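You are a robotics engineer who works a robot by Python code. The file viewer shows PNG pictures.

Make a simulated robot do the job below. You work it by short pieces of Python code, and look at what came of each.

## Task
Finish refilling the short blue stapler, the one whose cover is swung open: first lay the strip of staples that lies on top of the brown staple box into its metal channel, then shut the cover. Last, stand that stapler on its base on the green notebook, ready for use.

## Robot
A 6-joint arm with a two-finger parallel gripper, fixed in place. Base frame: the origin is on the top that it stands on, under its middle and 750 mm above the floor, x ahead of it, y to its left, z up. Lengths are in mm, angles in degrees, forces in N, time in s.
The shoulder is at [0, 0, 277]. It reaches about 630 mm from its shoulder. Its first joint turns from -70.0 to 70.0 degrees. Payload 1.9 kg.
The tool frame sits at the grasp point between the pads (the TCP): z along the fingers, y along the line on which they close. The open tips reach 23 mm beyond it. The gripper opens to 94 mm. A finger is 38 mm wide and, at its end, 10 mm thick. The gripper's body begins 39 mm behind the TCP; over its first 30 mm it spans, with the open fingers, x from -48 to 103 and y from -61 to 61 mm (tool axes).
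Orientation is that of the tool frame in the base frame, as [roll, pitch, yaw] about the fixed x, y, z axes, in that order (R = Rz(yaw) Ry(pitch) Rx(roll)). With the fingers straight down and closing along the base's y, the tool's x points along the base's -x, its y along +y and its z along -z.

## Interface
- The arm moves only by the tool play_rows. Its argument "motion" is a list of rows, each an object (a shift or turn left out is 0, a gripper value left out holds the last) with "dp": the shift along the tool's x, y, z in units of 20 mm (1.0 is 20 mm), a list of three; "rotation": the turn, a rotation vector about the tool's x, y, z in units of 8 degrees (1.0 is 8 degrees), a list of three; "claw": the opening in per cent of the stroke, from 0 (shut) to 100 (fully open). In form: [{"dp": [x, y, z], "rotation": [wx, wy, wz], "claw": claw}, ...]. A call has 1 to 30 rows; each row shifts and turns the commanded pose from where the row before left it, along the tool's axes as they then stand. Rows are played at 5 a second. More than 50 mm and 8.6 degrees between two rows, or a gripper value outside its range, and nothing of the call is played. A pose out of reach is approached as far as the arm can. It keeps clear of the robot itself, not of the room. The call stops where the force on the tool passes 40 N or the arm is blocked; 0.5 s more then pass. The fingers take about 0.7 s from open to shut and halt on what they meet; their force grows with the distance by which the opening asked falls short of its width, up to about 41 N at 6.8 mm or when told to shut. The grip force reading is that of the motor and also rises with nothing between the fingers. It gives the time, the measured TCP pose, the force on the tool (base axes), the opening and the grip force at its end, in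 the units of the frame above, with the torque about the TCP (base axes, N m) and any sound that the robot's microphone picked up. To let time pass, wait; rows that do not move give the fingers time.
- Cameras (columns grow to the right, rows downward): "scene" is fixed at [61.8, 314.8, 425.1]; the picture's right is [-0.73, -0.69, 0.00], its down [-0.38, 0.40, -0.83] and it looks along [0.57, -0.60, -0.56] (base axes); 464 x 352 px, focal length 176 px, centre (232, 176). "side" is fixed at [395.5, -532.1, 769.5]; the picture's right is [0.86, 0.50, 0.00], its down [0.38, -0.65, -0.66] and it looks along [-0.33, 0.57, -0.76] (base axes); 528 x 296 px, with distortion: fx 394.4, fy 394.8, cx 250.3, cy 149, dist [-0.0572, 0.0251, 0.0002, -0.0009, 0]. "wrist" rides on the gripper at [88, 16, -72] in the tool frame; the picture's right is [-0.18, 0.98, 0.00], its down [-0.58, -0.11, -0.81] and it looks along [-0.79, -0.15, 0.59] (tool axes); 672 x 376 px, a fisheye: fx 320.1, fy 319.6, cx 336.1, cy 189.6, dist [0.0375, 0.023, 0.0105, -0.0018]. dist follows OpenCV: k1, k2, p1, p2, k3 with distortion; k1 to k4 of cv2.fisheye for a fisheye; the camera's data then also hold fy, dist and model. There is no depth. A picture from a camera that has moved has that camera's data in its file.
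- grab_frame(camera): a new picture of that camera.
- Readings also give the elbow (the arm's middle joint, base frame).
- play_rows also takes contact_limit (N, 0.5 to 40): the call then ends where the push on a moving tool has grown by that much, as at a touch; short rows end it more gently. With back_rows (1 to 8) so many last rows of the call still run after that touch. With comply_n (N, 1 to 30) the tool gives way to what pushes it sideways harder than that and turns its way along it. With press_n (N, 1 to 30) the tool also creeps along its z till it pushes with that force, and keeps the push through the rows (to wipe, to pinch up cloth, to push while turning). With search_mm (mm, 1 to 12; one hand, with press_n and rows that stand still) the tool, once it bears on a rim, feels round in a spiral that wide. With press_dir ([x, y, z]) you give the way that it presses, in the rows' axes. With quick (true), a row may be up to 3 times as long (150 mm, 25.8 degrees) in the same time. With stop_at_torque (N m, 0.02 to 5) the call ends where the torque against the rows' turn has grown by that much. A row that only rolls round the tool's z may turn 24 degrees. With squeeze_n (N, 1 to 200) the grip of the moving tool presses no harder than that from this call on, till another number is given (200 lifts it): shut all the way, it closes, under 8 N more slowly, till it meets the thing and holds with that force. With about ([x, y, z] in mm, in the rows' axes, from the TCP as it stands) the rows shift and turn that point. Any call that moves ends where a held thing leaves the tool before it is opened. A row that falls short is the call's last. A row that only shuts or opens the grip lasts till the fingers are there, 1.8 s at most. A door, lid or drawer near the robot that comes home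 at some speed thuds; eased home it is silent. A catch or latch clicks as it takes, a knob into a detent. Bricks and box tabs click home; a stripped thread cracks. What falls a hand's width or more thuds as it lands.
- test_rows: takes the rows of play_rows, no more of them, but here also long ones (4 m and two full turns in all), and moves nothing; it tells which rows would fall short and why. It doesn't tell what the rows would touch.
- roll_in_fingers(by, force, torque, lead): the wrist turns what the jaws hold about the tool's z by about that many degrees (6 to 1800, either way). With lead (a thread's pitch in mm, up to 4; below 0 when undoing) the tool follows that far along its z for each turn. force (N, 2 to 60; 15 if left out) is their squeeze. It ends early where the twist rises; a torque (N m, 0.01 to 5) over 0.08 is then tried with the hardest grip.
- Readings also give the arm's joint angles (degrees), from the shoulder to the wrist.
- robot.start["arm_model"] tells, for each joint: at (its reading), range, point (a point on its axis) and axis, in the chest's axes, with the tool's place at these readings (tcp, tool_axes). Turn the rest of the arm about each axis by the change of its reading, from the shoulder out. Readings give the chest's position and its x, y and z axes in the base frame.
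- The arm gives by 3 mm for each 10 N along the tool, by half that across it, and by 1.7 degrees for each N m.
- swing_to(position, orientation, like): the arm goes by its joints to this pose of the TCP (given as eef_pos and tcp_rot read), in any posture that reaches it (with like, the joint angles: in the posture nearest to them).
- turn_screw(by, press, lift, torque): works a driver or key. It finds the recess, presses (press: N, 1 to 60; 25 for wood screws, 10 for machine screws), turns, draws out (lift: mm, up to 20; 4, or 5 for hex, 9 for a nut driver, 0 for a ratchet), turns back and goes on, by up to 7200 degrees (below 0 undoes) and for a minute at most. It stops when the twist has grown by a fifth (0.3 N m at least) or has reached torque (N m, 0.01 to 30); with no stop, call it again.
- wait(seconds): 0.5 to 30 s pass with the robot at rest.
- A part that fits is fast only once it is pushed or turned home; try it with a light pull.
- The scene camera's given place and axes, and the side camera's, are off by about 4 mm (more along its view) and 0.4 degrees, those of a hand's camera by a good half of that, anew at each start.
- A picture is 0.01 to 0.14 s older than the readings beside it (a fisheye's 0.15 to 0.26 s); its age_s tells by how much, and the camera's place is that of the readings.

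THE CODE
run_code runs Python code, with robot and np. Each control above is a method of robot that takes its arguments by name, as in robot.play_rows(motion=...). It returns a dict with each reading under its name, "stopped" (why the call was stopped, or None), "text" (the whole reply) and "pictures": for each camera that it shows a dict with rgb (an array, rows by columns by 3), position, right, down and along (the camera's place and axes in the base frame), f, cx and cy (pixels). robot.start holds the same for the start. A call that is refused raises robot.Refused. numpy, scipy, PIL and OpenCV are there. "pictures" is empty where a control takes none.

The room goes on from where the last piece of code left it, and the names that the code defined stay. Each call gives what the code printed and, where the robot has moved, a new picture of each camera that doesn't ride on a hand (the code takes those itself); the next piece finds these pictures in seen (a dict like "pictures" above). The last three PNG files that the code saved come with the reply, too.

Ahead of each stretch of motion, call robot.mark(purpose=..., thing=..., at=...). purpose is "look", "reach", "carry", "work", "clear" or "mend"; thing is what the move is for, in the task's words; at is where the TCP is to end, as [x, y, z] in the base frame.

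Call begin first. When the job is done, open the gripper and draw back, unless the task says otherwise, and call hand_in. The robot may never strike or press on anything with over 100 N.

Request:
begin()

```text
The code runs in /workdir/runs/start0.
clock: 0.0
eef_pos: [244.2, 260.8, 288.6]
tcp_rot: [179.7, 0.1, -180.0]
force: [0.5, 0.2, 0.4]
torque: [0.0, -0.02, 0.02]
gripper_width: 93.9
grip_force: 0.0
joint angles: [-46.9, 31.4, 0.0, 73.6, -26.1, 89.1, 20.7]
elbow: [107.9, 110.4, 483.4]
chest position: [-0.4, -0.3, 276.1]
chest axes: [[1.0, -0.0004, 0.0], [0.0004, 1.0, 0.0], [0.0, 0.0, 1.0]]
at 0 s; pictures: scene, side
```

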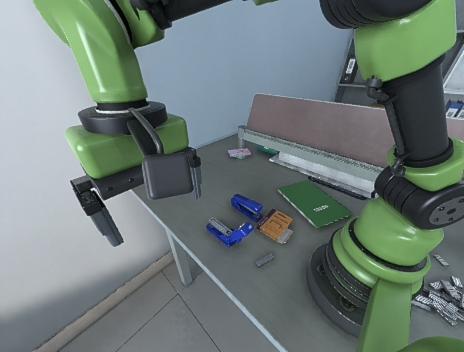

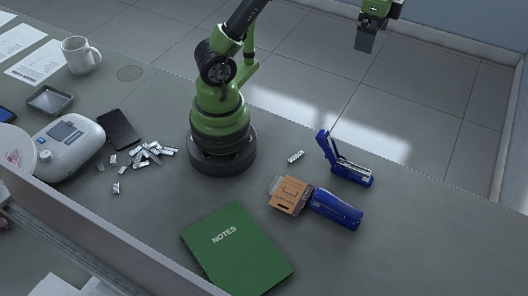

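```python
from PIL import Image
import cv2, json
print(robot.start.keys())
print(robot.start['text'])
for k,v in robot.start['pictures'].items():
    print(k,{a:(b if a!='rgb' else b.shape) for a,b in v.items()})
print(robot.start['arm_model'])
def crop(p,box,s,name):
    im=Image.fromarray(p['rgb']).crop(box)
    im=im.resize((im.width*s,im.height*s),Image.BICUBIC); im.save(name)
P=robot.start['pictures']
crop(P['scene'],(190,170,330,280),7,'a.png')
crop(P['side'],(250,115,390,245),7,'b.png')
w=robot.grab_frame(camera='wrist')
print(w.keys()); print(w.get('text'))
pw=w['pictures']['wrist']
print({a:(b if a!='rgb' else b.shape) for a,b in pw.items()})
crop(pw,(0,0,672,376),2,'c.png')
```

```text
dict_keys(['stopped', 'text', 'clock', 'eef_pos', 'tcp_rot', 'force', 'torque', 'gripper_width', 'grip_force', 'joint angles', 'elbow', 'chest position', 'chest axes', 'pictures', 'arm_model'])
clock: 0.0
eef_pos: [244.2, 260.8, 288.6]
tcp_rot: [179.7, 0.1, -180.0]
force: [0.5, 0.2, 0.4]
torque: [0.0, -0.02, 0.02]
gripper_width: 93.9
grip_force: 0.0
joint angles: [-46.9, 31.4, 0.0, 73.6, -26.1, 89.1, 20.7]
elbow: [107.9, 110.4, 483.4]
chest position: [-0.4, -0.3, 276.1]
chest axes: [[1.0, -0.0004, 0.0], [0.0004, 1.0, 0.0], [0.0, 0.0, 1.0]]
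scene {'position': array([ 61.8, 314.8, 425.1]), 'right': array([-0.7263, -0.6874,  0.    ]), 'down': array([-0.382 ,  0.4037, -0.8313]), 'along': array([ 0.5714, -0.6038, -0.5558]), 'f': 175.7, 'cx': 232.0, 'cy': 176.0, 'age_s': 0.019, 'rgb': (352, 464, 3)}
wrist {'position': array([154.8, 278.2, 360.2]), 'right': array([0.1836, 0.983 , 0.0036]), 'down': array([ 0.5805, -0.1115,  0.8066]), 'along': array([ 0.7932, -0.146 , -0.5912]), 'f': 320.1, 'cx': 336.1, 'cy': 189.6, 'fy': 319.6, 'dist': array([ 0.0375,  0.023 ,  0.0105, -0.0018]), 'model': 'fisheye', 'age_s': 0.237, 'rgb': (376, 672, 3)}
side {'position': array([ 395.5, -532.1,  769.5]), 'right': array([0.8636, 0.5042, 0.    ]), 'down': array([ 0.381 , -0.6525, -0.655 ]), 'along': array([-0.3303,  0.5657, -0.7556]), 'f': 394.4, 'cx': 250.3, 'cy': 149.0, 'fy': 394.8, 'dist': array([-0.0572,  0.0251,  0.0002, -0.0009,  0.    ]), 'model': 'radial', 'age_s': 0.031, 'rgb': (296, 528, 3)}
{'at': [-46.94, 31.43, 0.0, 73.61, -26.06, 89.12, 20.68], 'range': [[-68.0, 68.0], [-84.0, 118.0], [0.0, 0.0], [2.0, 147.0], [-164.0, 164.0], [-164.0, 164.0], [-172.0, 172.0]], 'point': [[0.0, 0.0, -107.0], [0.0, 0.0, 0.0], [27.5, 29.4, 66.0], [105.9, 113.3, 207.1], [152.9, 163.7, 213.8], [243.7, 260.8, 178.1], [243.6, 261.0, 118.1]], 'axis': [[0.0, 0.0, -1.0], [-0.7307, 0.6827, 0.0], [0.0, 0.0, 0.0], [-0.7307, 0.6827, 0.0], [0.6593, 0.7056, -0.2596], [-0.306, 0.8119, -0.4971], [-0.0006, 0.0035, -1.0]], 'slides': [False, False, False, False, False, False, False], 'tcp': [243.6, 261.4, 11.1], 'tool_axes': [[-1.0, 0.0001, 0.0006], [0.0001, 1.0, 0.0035], [-0.0006, 0.0035, -1.0]]}
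dict_keys(['stopped', 'text', 'taken', 'pictures'])
taken
{'position': array([154.8, 278.2, 360.2]), 'right': array([0.1836, 0.983 , 0.0036]), 'down': array([ 0.5805, -0.1115,  0.8066]), 'along': array([ 0.7932, -0.146 , -0.5912]), 'f': 320.1, 'cx': 336.1, 'cy': 189.6, 'fy': 319.6, 'dist': array([ 0.0375,  0.023 ,  0.0105, -0.0018]), 'model': 'fisheye', 'age_s': 0.237, 'rgb': (376, 672, 3)}
at 0 s; pictures: a.png, b.png, c.png
```

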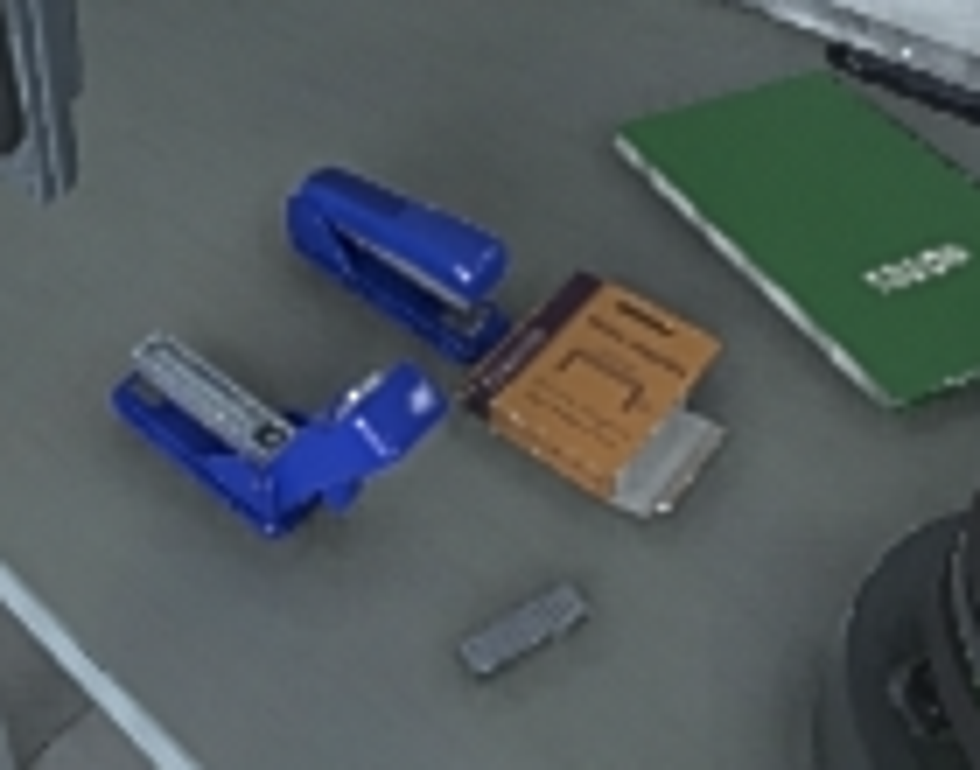

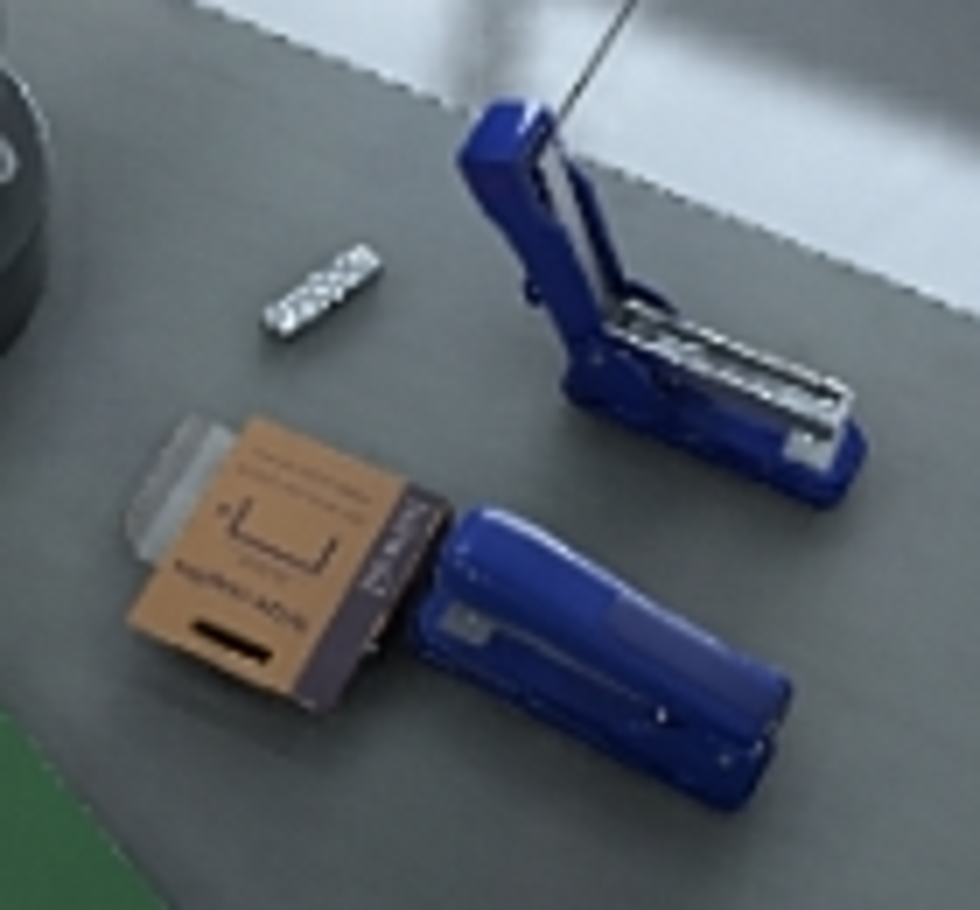

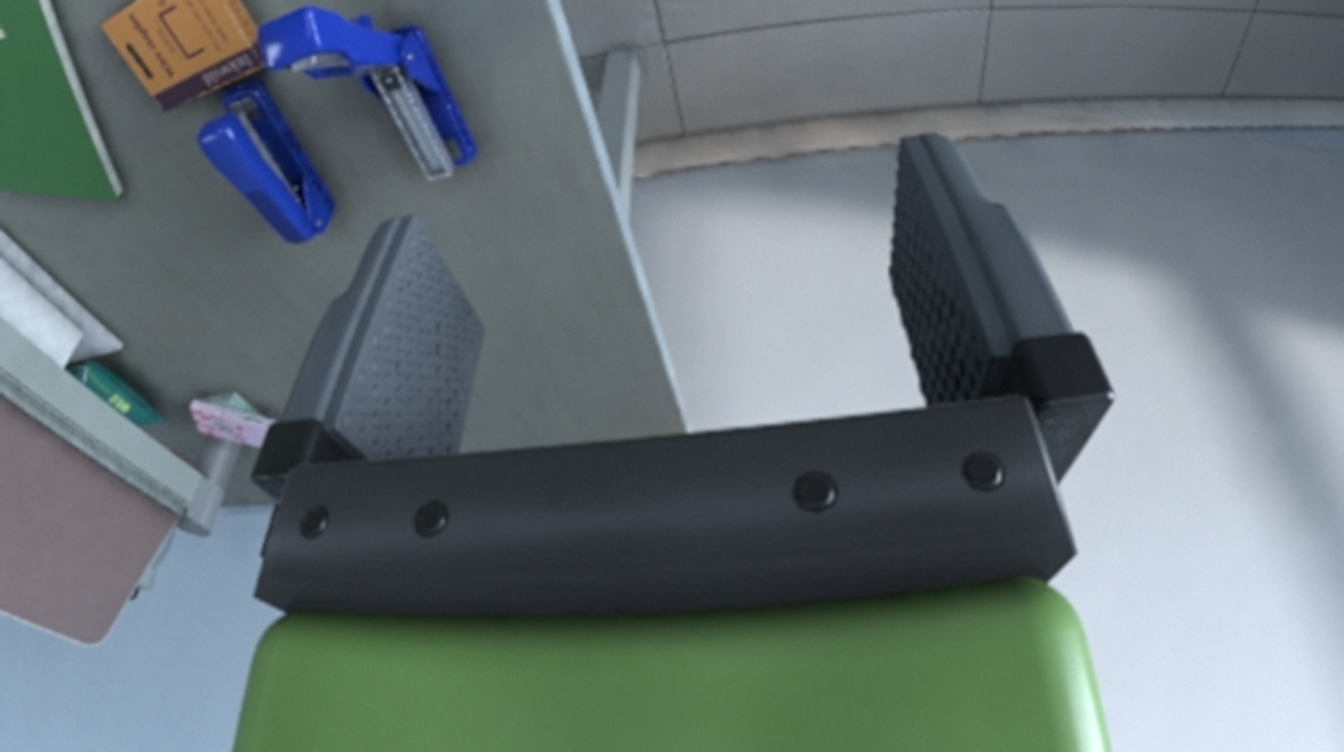

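```python
from scipy.spatial.transform import Rotation as Rot
def basis(p): return np.array([p['right'],p['down'],p['along']])
def ray(p,u,v):
    fx=p['f']; fy=p.get('fy',fx)
    K=np.array([[fx,0,p['cx']],[0,fy,p['cy']],[0,0,1.]])
    m=p.get('model')
    if m=='fisheye':
        xd=(u-p['cx'])/fx; yd=(v-p['cy'])/fy; td=np.hypot(xd,yd); k=p['dist']; t=td
        for i in range(30):
            t2=t*t
            t-= (t*(1+k[0]*t2+k[1]*t2**2+k[2]*t2**3+k[3]*t2**4)-td)/(1+3*k[0]*t2+5*k[1]*t2**2+7*k[2]*t2**3+9*k[3]*t2**4)
        d=np.array([np.sin(t)*xd/max(td,1e-9),np.sin(t)*yd/max(td,1e-9),np.cos(t)])
    elif m=='radial':
        x=cv2.undistortPoints(np.array([[[u,v]]],float),K,np.array(p['dist']))[0,0]; d=np.array([x[0],x[1],1])
    else: d=np.array([(u-p['cx'])/fx,(v-p['cy'])/fy,1])
    d=basis(p).T@d
    return np.array(p['position'],float),d/np.linalg.norm(d)
def proj(p,X):
    X=np.atleast_2d(np.array(X,float)); c=(X-p['position'])@basis(p).T
    fx=p['f']; fy=p.get('fy',fx); m=p.get('model')
    if m=='fisheye':
        r=np.hypot(c[:,0],c[:,1]); t=np.arctan2(r,c[:,2]); k=p['dist']; t2=t*t
        td=t*(1+k[0]*t2+k[1]*t2**2+k[2]*t2**3+k[3]*t2**4); x=c[:,0]/np.maximum(r,1e-9)*td; y=c[:,1]/np.maximum(r,1e-9)*td
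    else:
        x=c[:,0]/c[:,2]; y=c[:,1]/c[:,2]
        if m=='radial':
            k1,k2,p1,p2,k3=p['dist']; r2=x*x+y*y; g=1+k1*r2+k2*r2**2+k3*r2**3
            x,y=x*g+2*p1*x*y+p2*(r2+2*x*x), y*g+p1*(r2+2*y*y)+2*p2*x*y
    return np.stack([x*fx+p['cx'],y*fy+p['cy']],1)
def onz(p,u,v,z):
    o,d=ray(p,u,v); return o+d*(z-o[2])/d[2]
def tri(obs):
    A=np.zeros((3,3)); b=np.zeros(3); rs=[ray(*o) for o in obs]
    for o,d in rs:
        M=np.eye(3)-np.outer(d,d); A+=M; b+=M@o
    X=np.linalg.solve(A,b)
    return X,[round(float(np.linalg.norm(np.cross(X-o,d))),1) for o,d in rs]
np.set_printoptions(precision=1,suppress=True)
S0,D0,W0=P['scene'],P['side'],pw
def sc(x,y): return (S0,190+x/7-.5,170+y/7-.5)
def sd(x,y): return (D0,250+x/7-.5,115+y/7-.5)
def wr(x,y): return (W0,x/2-.5,y/2-.5)
pts={'strip':[sc(645,318),sd(233,642),wr(139,61)],
'stripA(+x)':[sc(617,304),sd(271,660),wr(151,77)],
'stripB':[sc(675,332),sd(195,624),wr(128,44)],
'boxcorner -x,-y':[sc(722,347),sd(128,620),wr(102,27)],
'boxcorner +x,-y':[sc(585,272),sd(322,712),wr(164,110)],
'boxcorner +x,+y':[sc(466,400),sd(450,500)],
'chan front':[sc(146,345),sd(843,397),wr(440,177)],
'cover tip':[sc(425,385),sd(505,125),wr(275,45)],
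'loose':[sc(525,628),sd(322,290)],
'nb corner':[sc(617,133),(D0,294,271),wr(116,196)],
'nb corner2':[sc(895,402),(D0,238,200)],
}
for k,o in pts.items(): print(k,*tri(o))
for uv in [(294,271),(238,200),(180,234)]: print(onz(D0,*uv,10))
for n,o in [('base front',sd(850,470)),('base rear',sd(570,395)),('other front',sd(415,640)),('other rear',sd(740,805))]: print(n,onz(*o,3))
```

```text
strip [215.  -77.7  16.2] [2.6, 0.4, 2.5]
stripA(+x) [228.5 -77.3  15.7] [3.1, 0.5, 3.0]
stripB [201.4 -78.   16.3] [1.9, 0.3, 1.8]
boxcorner -x,-y [182.7 -87.1  15.8] [2.2, 1.1, 1.3]
boxcorner +x,-y [251.5 -86.   15.1] [2.5, 0.6, 1.9]
boxcorner +x,+y [250.8  11.9  10.6] [0.5, 0.5]
chan front [352.   97.4  37.2] [2.0, 2.0, 3.5]
cover tip [220.1  89.3 107.6] [2.1, 3.1, 2.5]
loose [173.4  76.7   7.1] [1.2, 1.2]
nb corner [ 301.7 -199.3    7.3] [2.5, 2.0, 4.4]
nb corner2 [ 117.7 -111.8   11. ] [0.2, 0.2]
[ 304.  -200.2   10. ]
[ 117.1 -111.3   10. ]
[  54.8 -248.9   10. ]
base front [364.5  98.7   3. ]
base rear [267.8  80.2   3. ]
other front [263.2 -39.6   3. ]
other rear [377.6 -43.9   3. ]
at 0 s; pictures: none, as the robot has not moved
```

```python
crop(W0,(40,0,250,130),6,'a.png')
for k,o in {'chan rear':[sc(270,436),sd(640,325),wr(390,78)],'chan front':[sc(150,345),sd(838,390),wr(440,176)]}.items(): print(k,*tri(o))
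AM=robot.start['arm_model']
CH=np.array([0,0,277.])
def fk(q):
    Rm=np.eye(3); t=np.zeros(3)
    for i in range(7):
        a=np.array(AM['axis'][i],float)
        if np.linalg.norm(a)<.5: continue
        a/=np.linalg.norm(a); p=np.array(AM['point'][i],float)
        Ri=Rot.from_rotvec(a*np.radians(q[i]-AM['at'][i])).as_matrix(); ti=p-Ri@p
        t=Rm@ti+t; Rm=Rm@Ri
    return Rm@np.array(AM['tcp'])+t+CH, Rm@np.array(AM['tool_axes']).T
from scipy.optimize import least_squares
def ik(pos,Rm,q0):
    def f(q):
        p,r=fk(q); return np.r_[p-pos,Rot.from_matrix(r@Rm.T).as_rotvec()*200,(q-q0)*1e-4]
    s=least_squares(f,np.array(q0,float)); return s.x,np.linalg.norm(s.fun[:6])
def Rdown(yaw): return Rot.from_euler('xyz',[180,0,yaw],degrees=True).as_matrix()
q0=np.array(AM['at'])
for pos in [(215,-78,40),(335,95,60),(200,85,120),(180,-224,40)]:
    print(pos,ik(np.array(pos,float),Rdown(180),q0))
```

```text
chan rear [281.2  95.1  35. ] [2.5, 1.0, 3.4]
chan front [349.8  98.   38.9] [1.2, 1.8, 2.6]
(215, -78, 40) (array([ 20. ,  53.5,   0. , 131.3,   1.3,  -5.6, -18.5]), np.float64(2.2278266387097877e-06))
(335, 95, 60) (array([-15.8,  57.8,  -0. ,  94. ,  -8.4,  32.7,   7.5]), np.float64(5.123196754697068e-07))
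(200, 85, 120) (array([-23. ,  32.2,  -0. , 137.7,  -2.9,  11.7,  20.1]), np.float64(8.84826381160124e-07))
(180, -224, 40) (array([ 51.2,  55.8,   0. , 113.7,  -3. ,  12.1, -54.3]), np.float64(1.9451904877594573e-06))
at 0 s; pictures: a.png
```

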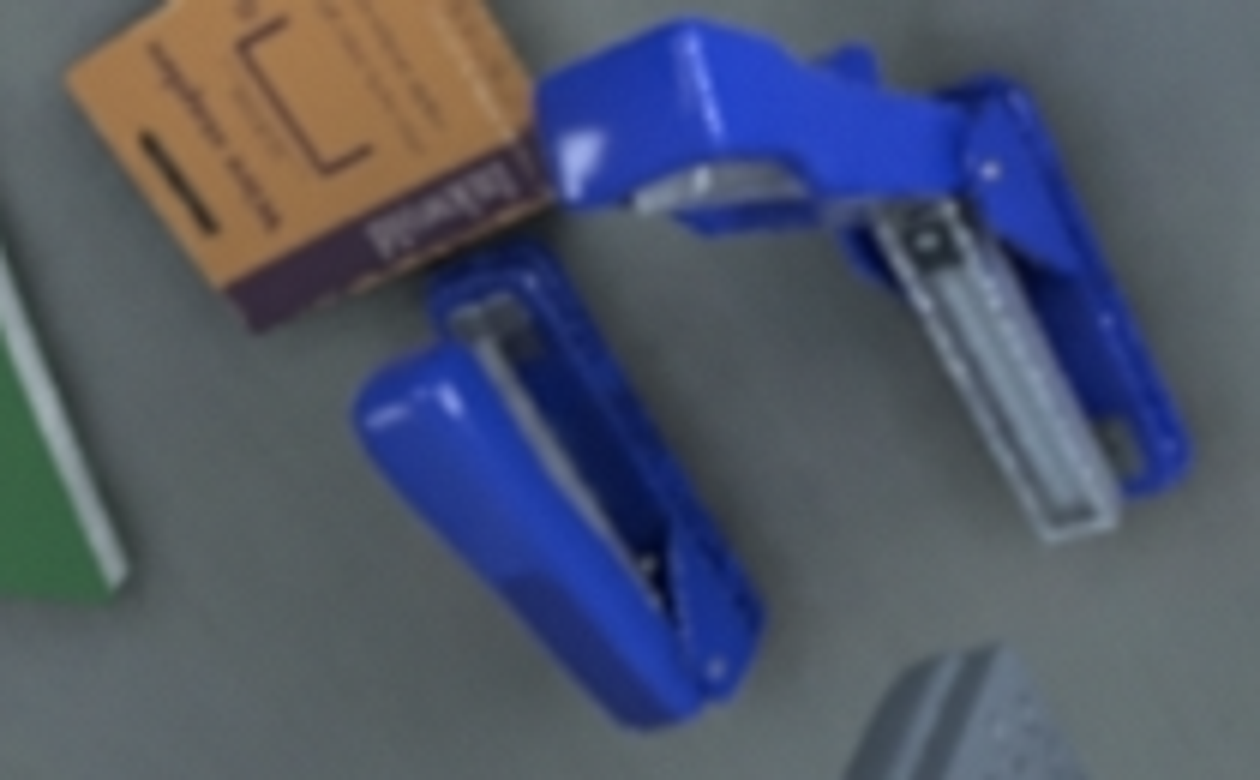

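```python
def crop2(p,box,s,name,gain=1.0,gamma=1.0):
    a=p['rgb'][box[1]:box[3],box[0]:box[2]].astype(float)/255
    a=np.clip(a*gain,0,1)**gamma
    im=Image.fromarray((a*255).astype(np.uint8)); im=im.resize((im.width*s,im.height*s),Image.LANCZOS); im.save(name)
crop2(S0,(250,200,302,250),20,'a.png',1.3)
crop2(D0,(260,166,322,222),18,'b.png',1.4)
for z in (0,15,20,25):
    print(z)
    print(' scene',[onz(*sc(*a),z) for a in [(690,410),(725,435),(660,515),(612,497),(620,478)]])
    print(' side',[onz(*sd(*a),z) for a in [(205,425),(237,435),(165,562),(135,550),(190,415),(125,510),(255,415)]])
```

```text
0
 scene [array([181.8, -58. ,   0. ]), array([164.5, -56.2,   0. ]), array([164.8,  -2.8,   0. ]), array([183. ,   3.1,  -0. ]), array([185.4,  -7. ,   0. ])]
 side [array([161.9,   6. ,   0. ]), array([173.6,   7.7,   0. ]), array([177. , -51.8,   0. ]), array([166. , -52.6,  -0. ]), array([155.4,   7.2,   0. ]), array([155.2, -39.9,   0. ]), array([175. ,  18.7,   0. ])]
15
 scene [array([177.5, -44.9,  15. ]), array([160.9, -43.1,  15. ]), array([161.1,   8.4,  15. ]), array([178.7,  14.1,  15. ]), array([181. ,   4.3,  15. ])]
 side [array([166.5,  -4.5,  15. ]), array([177.9,  -2.8,  15. ]), array([181.3, -61.1,  15. ]), array([170.4, -61.9,  15. ]), array([160. ,  -3.3,  15. ]), array([159.9, -49.4,  15. ]), array([179.3,   8. ,  15. ])]
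20
 scene [array([176.1, -40.5,  20. ]), array([159.7, -38.8,  20. ]), array([159.9,  12.2,  20. ]), array([177.3,  17.7,  20. ]), array([179.6,   8.1,  20. ])]
 side [array([168.,  -8.,  20.]), array([179.3,  -6.3,  20. ]), array([182.7, -64.3,  20. ]), array([171.9, -65. ,  20. ]), array([161.6,  -6.8,  20. ]), array([161.4, -52.6,  20. ]), array([180.8,   4.4,  20. ])]
25
 scene [array([174.7, -36.1,  25. ]), array([158.5, -34.4,  25. ]), array([158.7,  15.9,  25. ]), array([175.9,  21.4,  25. ]), array([178.1,  11.9,  25. ])]
 side [array([169.5, -11.5,  25. ]), array([180.8,  -9.8,  25. ]), array([184.1, -67.4,  25. ]), array([173.4, -68.2,  25. ]), array([163.2, -10.3,  25. ]), array([163. , -55.8,  25. ]), array([182.2,   0.8,  25. ])]
at 0 s; pictures: a.png, b.png
```

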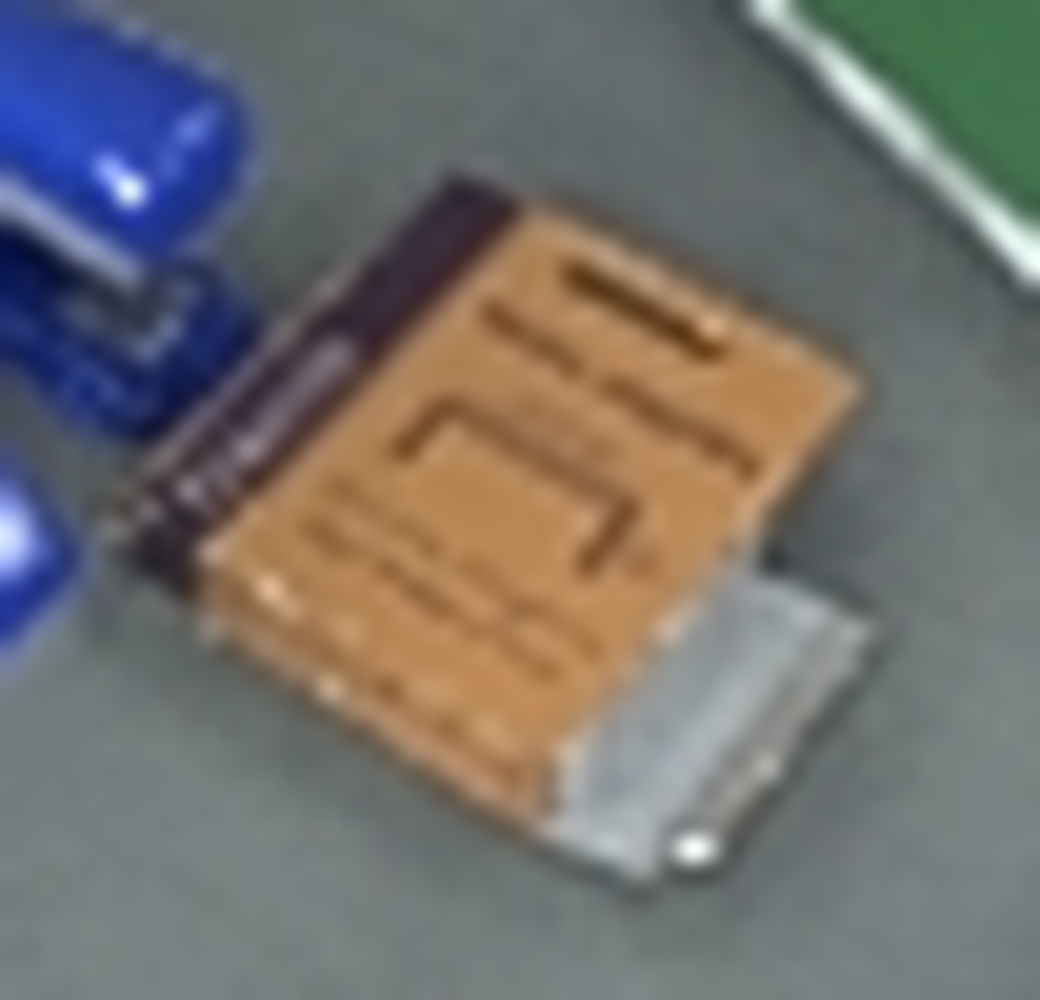

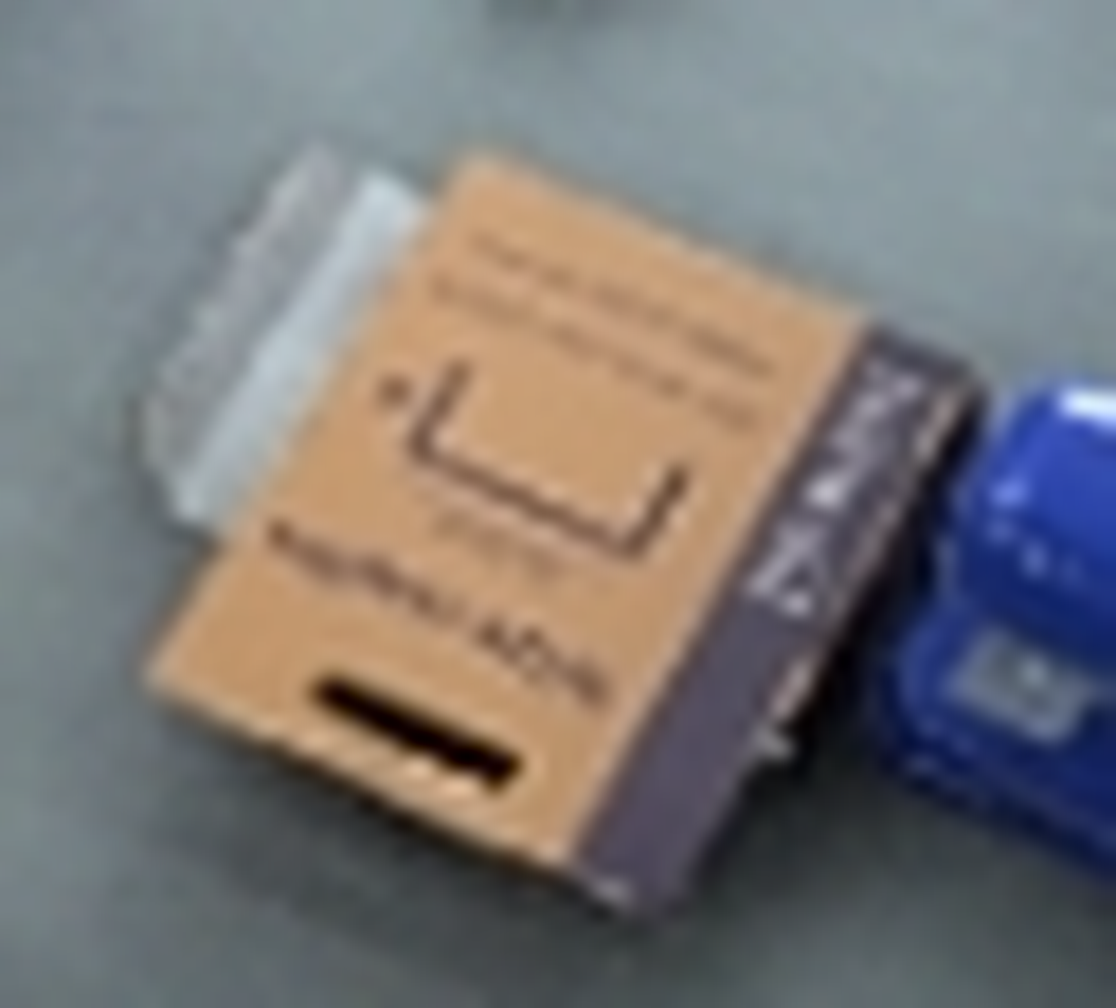

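```python
S1=robot.grab_frame(camera='scene')['pictures']['scene']; D1=robot.grab_frame(camera='side')['pictures']['side']
crop2(S1,(180,110,464,352),5,'a.png',1.2)
crop2(D1,(0,0,528,296),3,'b.png',1.3)
a=Image.fromarray(S1['rgb']).crop((248,245,284,275)).resize((720,600),Image.LANCZOS)
b=Image.fromarray(D1['rgb']).crop((278,142,314,172)).resize((720,600),Image.LANCZOS)
c=Image.new('RGB',(1440,600)); c.paste(a,(0,0)); c.paste(b,(720,0)); c.save('c.png')
```

```text
at 0 s; pictures: a.png, b.png, c.png
```

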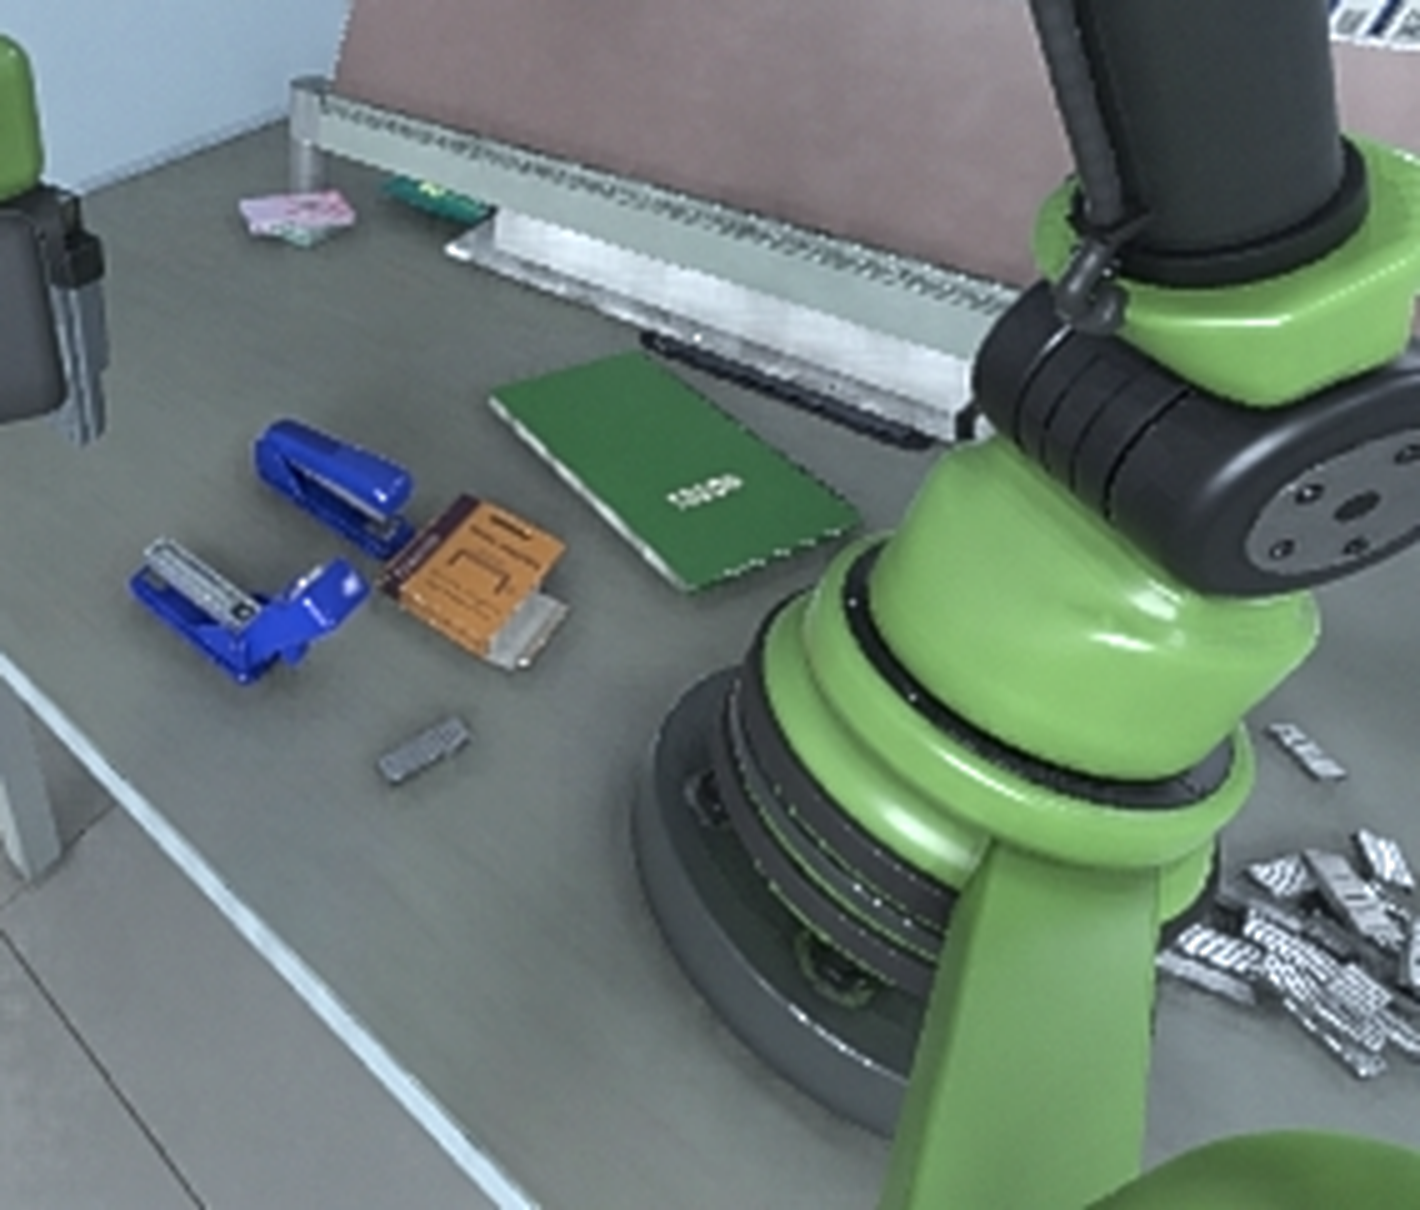

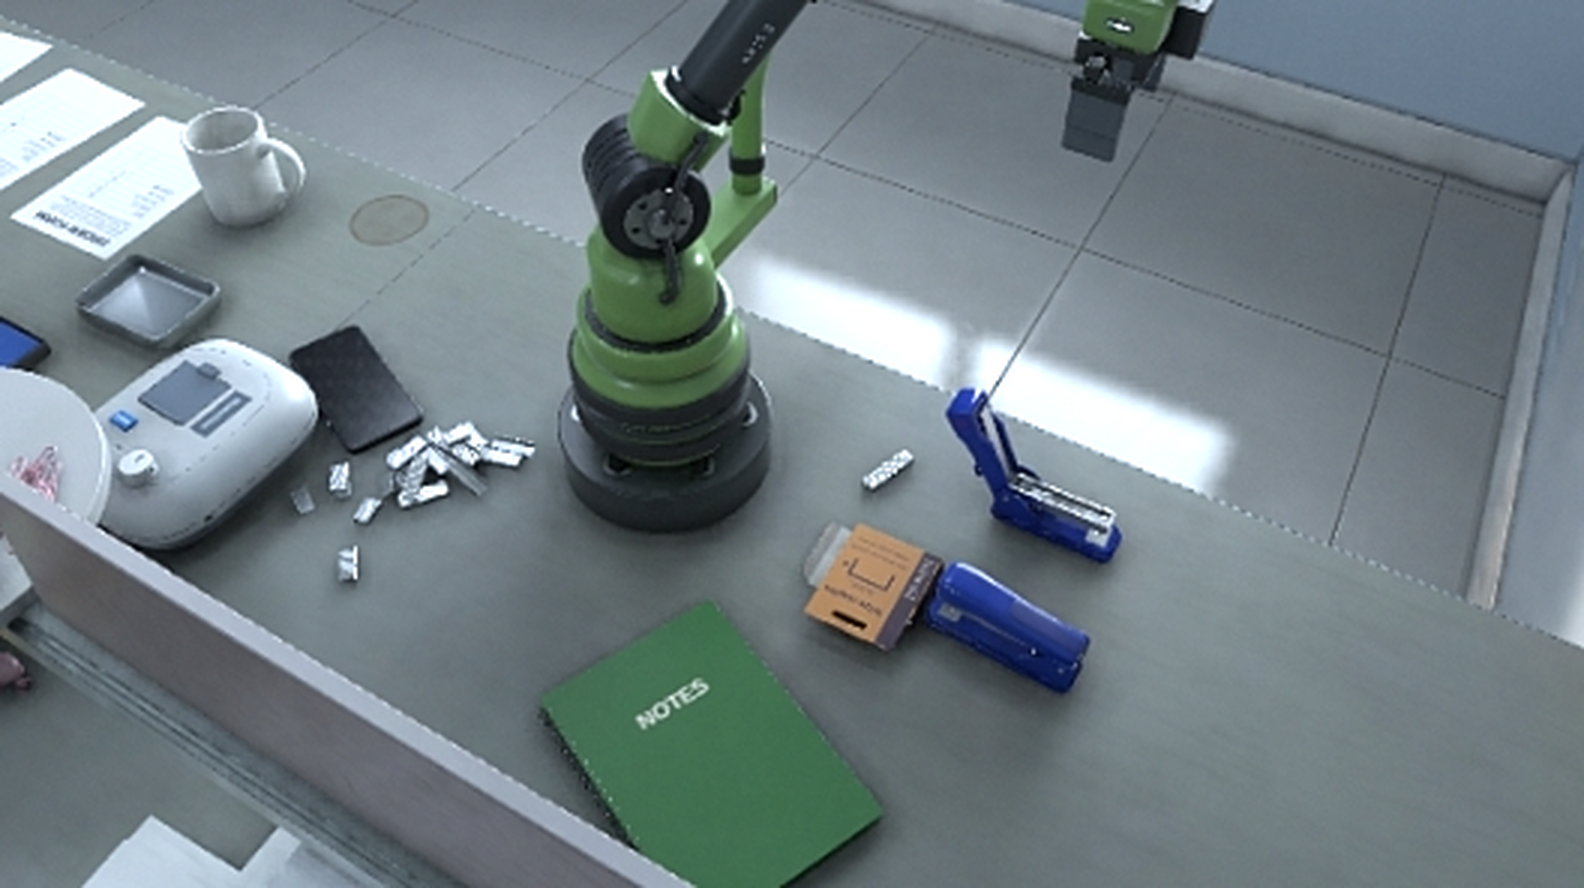

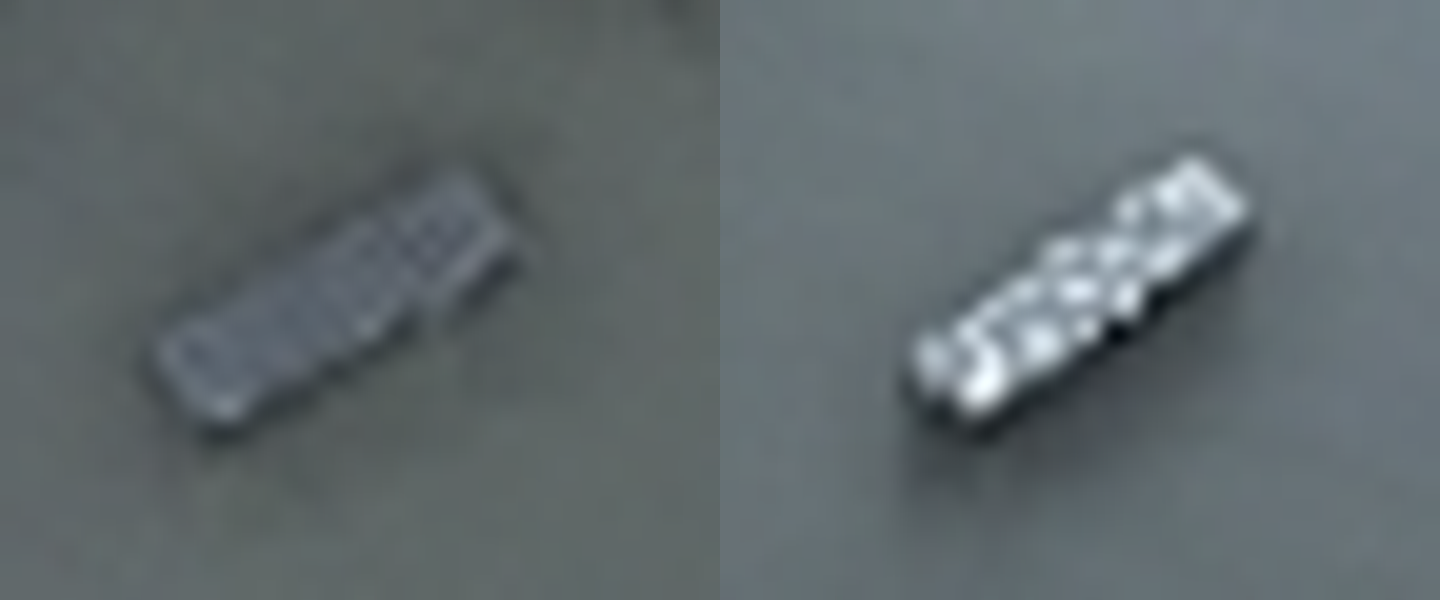

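```python
def c1(x,y): return (S1,248+x/20-.5,245+y/20-.5)
def c2(x,y): return (D1,278+(x-720)/20-.5,142+y/20-.5)
for z in (3,6,9):
    print(z,[onz(*c1(*a),z) for a in [(160,345),(225,415),(520,235),(460,175)]])
    print(z,[onz(*c2(*a),z) for a in [(915,345),(975,405),(1245,205),(1190,160)]])
crop2(S1,(200,205,262,255),18,'a.png',1.3,0.8)
crop2(D1,(308,122,382,194),14,'b.png',1.5,0.7)
crop2(S1,(40,60,220,260),5,'c.png',1.3,0.8)
```

```text
3 [array([188.2,  95.9,   3. ]), array([176.9,  97.6,   3. ]), array([163.5,  52.3,   3. ]), array([173.7,  50.5,   3. ])]
3 [array([157.2,  60.7,   3. ]), array([168.1,  55.8,   3. ]), array([183.3, 102.7,   3. ]), array([173.9, 106.1,   3. ])]
6 [array([187.3,  97.4,   6. ]), array([176.1,  99.1,   6. ]), array([162.8,  54.2,   6. ]), array([172.9,  52.4,   6. ])]
6 [array([158.2,  58.3,   6. ]), array([169. ,  53.5,   6. ]), array([184.1, 100.2,   6. ]), array([174.8, 103.6,   6. ])]
9 [array([186.4,  99. ,   9. ]), array([175.3, 100.6,   9. ]), array([162.,  56.,   9.]), array([172.1,  54.2,   9. ])]
9 [array([159.1,  56. ,   9. ]), array([169.9,  51.2,   9. ]), array([185. ,  97.8,   9. ]), array([175.7, 101.1,   9. ])]
at 0 s; pictures: a.png, b.png, c.png
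```

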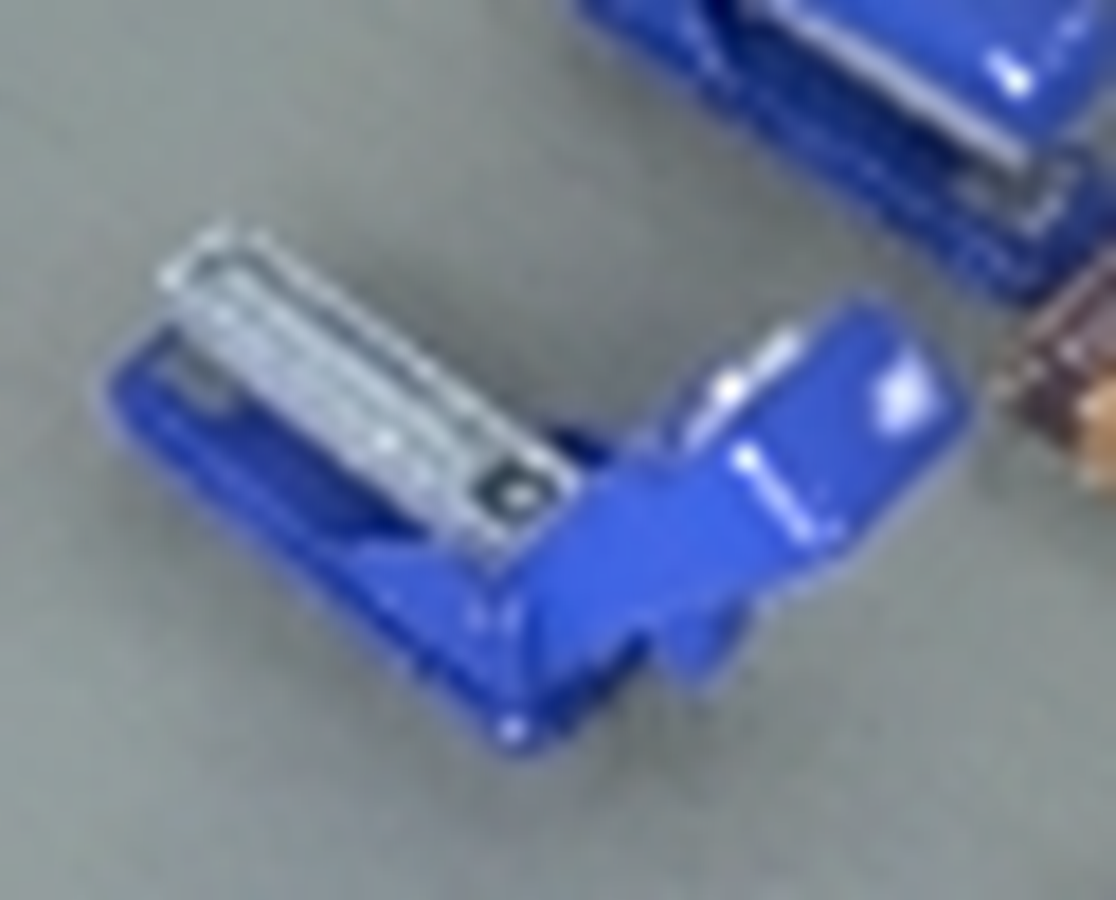

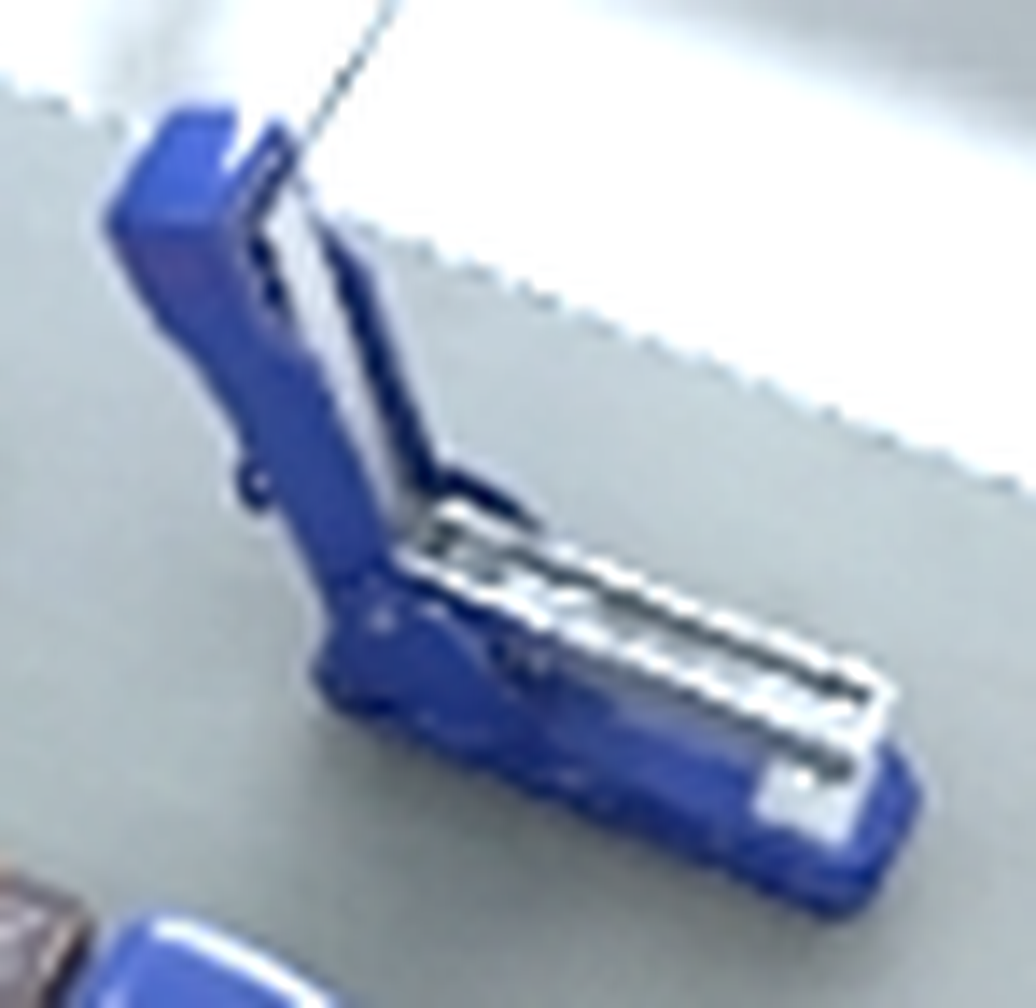

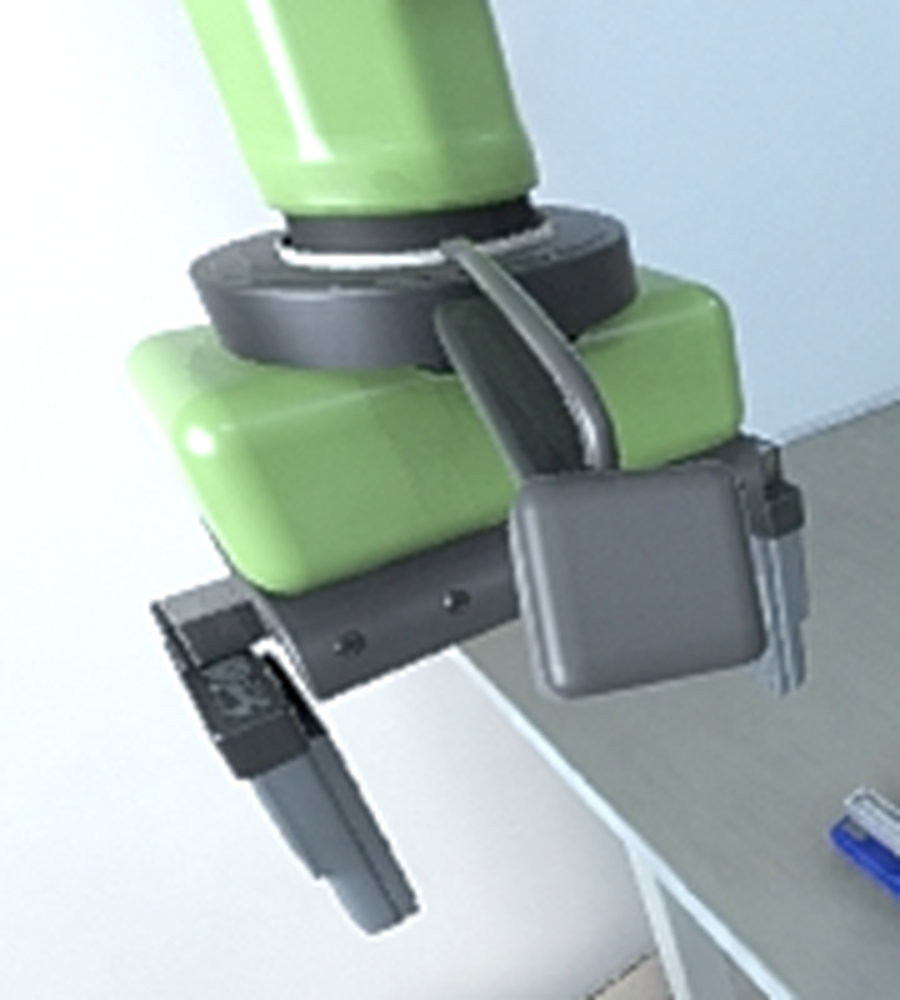

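```python
def s_(x,y): return (S1,200+x/18-.5,205+y/18-.5)
def d_(x,y): return (D1,308+x/14-.5,122+y/14-.5)
def w_(x,y): return (W0,40+x/6-.5,y/6-.5)
pts={'outer+y':[s_(830,550),d_(175,110),w_(690,20)],'inner+y':[s_(735,450),d_(280,120),w_(720,150)],
'outer-y':[s_(975,410),d_(105,220),w_(535,85)],'inner-y':[s_(865,295),d_(230,225),w_(560,210)],
'knob':[s_(690,660),w_(850,55)],'pin+y':[s_(490,615),w_(990,170)],'pusher':[s_(518,495),w_(930,240)],
'front-y':[s_(230,228),d_(860,745),w_(1045,540)],'front+y':[s_(165,275),d_(890,685),w_(1120,525)]}
u_=np.array([.31,.951,0]); w2=np.array([.951,-.31,0]); C=np.array([173,77,0])
for k,o in pts.items():
    X,e=tri(o); print(k,X,e,'u,w',round((X-C)@u_,1),round((X-C)@w2,1))
T0=np.array(robot.start['eef_pos']); R0=Rot.from_euler('xyz',robot.start['tcp_rot'],degrees=True).as_matrix()
# overlay tool-frame boxes
from PIL import ImageDraw
def overlay(p,box,s,name,lines,gain=1.2,gamma=.85):
    crop2(p,box,s,name,gain,gamma); im=Image.open(name); dr=ImageDraw.Draw(im)
    for L,col in lines:
        L=np.array(L,float)
        if L.ndim==1 or len(L)==1:
            q=(proj(p,L)[0]+.5-box[:2])*s; dr.ellipse([q[0]-3,q[1]-3,q[0]+3,q[1]+3],outline=col); continue
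        pp=np.concatenate([np.linspace(L[i],L[i+1],8) for i in range(len(L)-1)])
        q=(proj(p,pp)+.5-box[:2])*s
        dr.line([tuple(a) for a in q],fill=col,width=1)
    im.save(name)
def rect(x0,x1,y0,y1,z): return np.array([[x0,y0,z],[x1,y0,z],[x1,y1,z],[x0,y1,z],[x0,y0,z]],float)
L=[(rect(-19,19,-57,57,23)@R0.T+T0,'red'),(rect(-20,20,-61,61,-39)@R0.T+T0,'yellow'),(rect(-30,30,-61,61,-60)@R0.T+T0,'cyan'),(rect(-48,103,-61,61,-69)@R0.T+T0,'magenta'),(R0@[88,16,-72]+T0,'white')]
overlay(S1,(30,60,230,260),5,'a.png',L)
overlay(D1,(330,0,430,70),10,'b.png',L)
overlay(W0,(0,0,672,376),2,'c.png',L[:3])
```

```text
outer+y [212.3 109.   95.9] [1.9, 0.4, 2.0] u,w 42.6 27.4
inner+y [229.7 108.7 102.6] [1.2, 0.9, 1.8] u,w 47.7 44.1
outer-y [212.3  79.4  96.3] [1.9, 0.5, 2.2] u,w 14.5 36.7
inner-y [231.1  79.8 105.3] [1.7, 2.4, 4.0] u,w 20.6 54.4
knob [232.2 113.3  63. ] [1.4, 1.4] u,w 52.9 45.0
pin+y [264.7 118.9  47.1] [1.0, 1.0] u,w 68.2 74.3
pusher [269.8 108.1  58.6] [0.9, 0.9] u,w 59.6 82.4
front-y [353.5  88.1  35.4] [2.5, 1.7, 3.8] u,w 66.5 168.2
front+y [354.  103.5  34.7] [0.9, 1.3, 2.2] u,w 81.4 163.9
at 0 s; pictures: a.png, b.png, c.png
```

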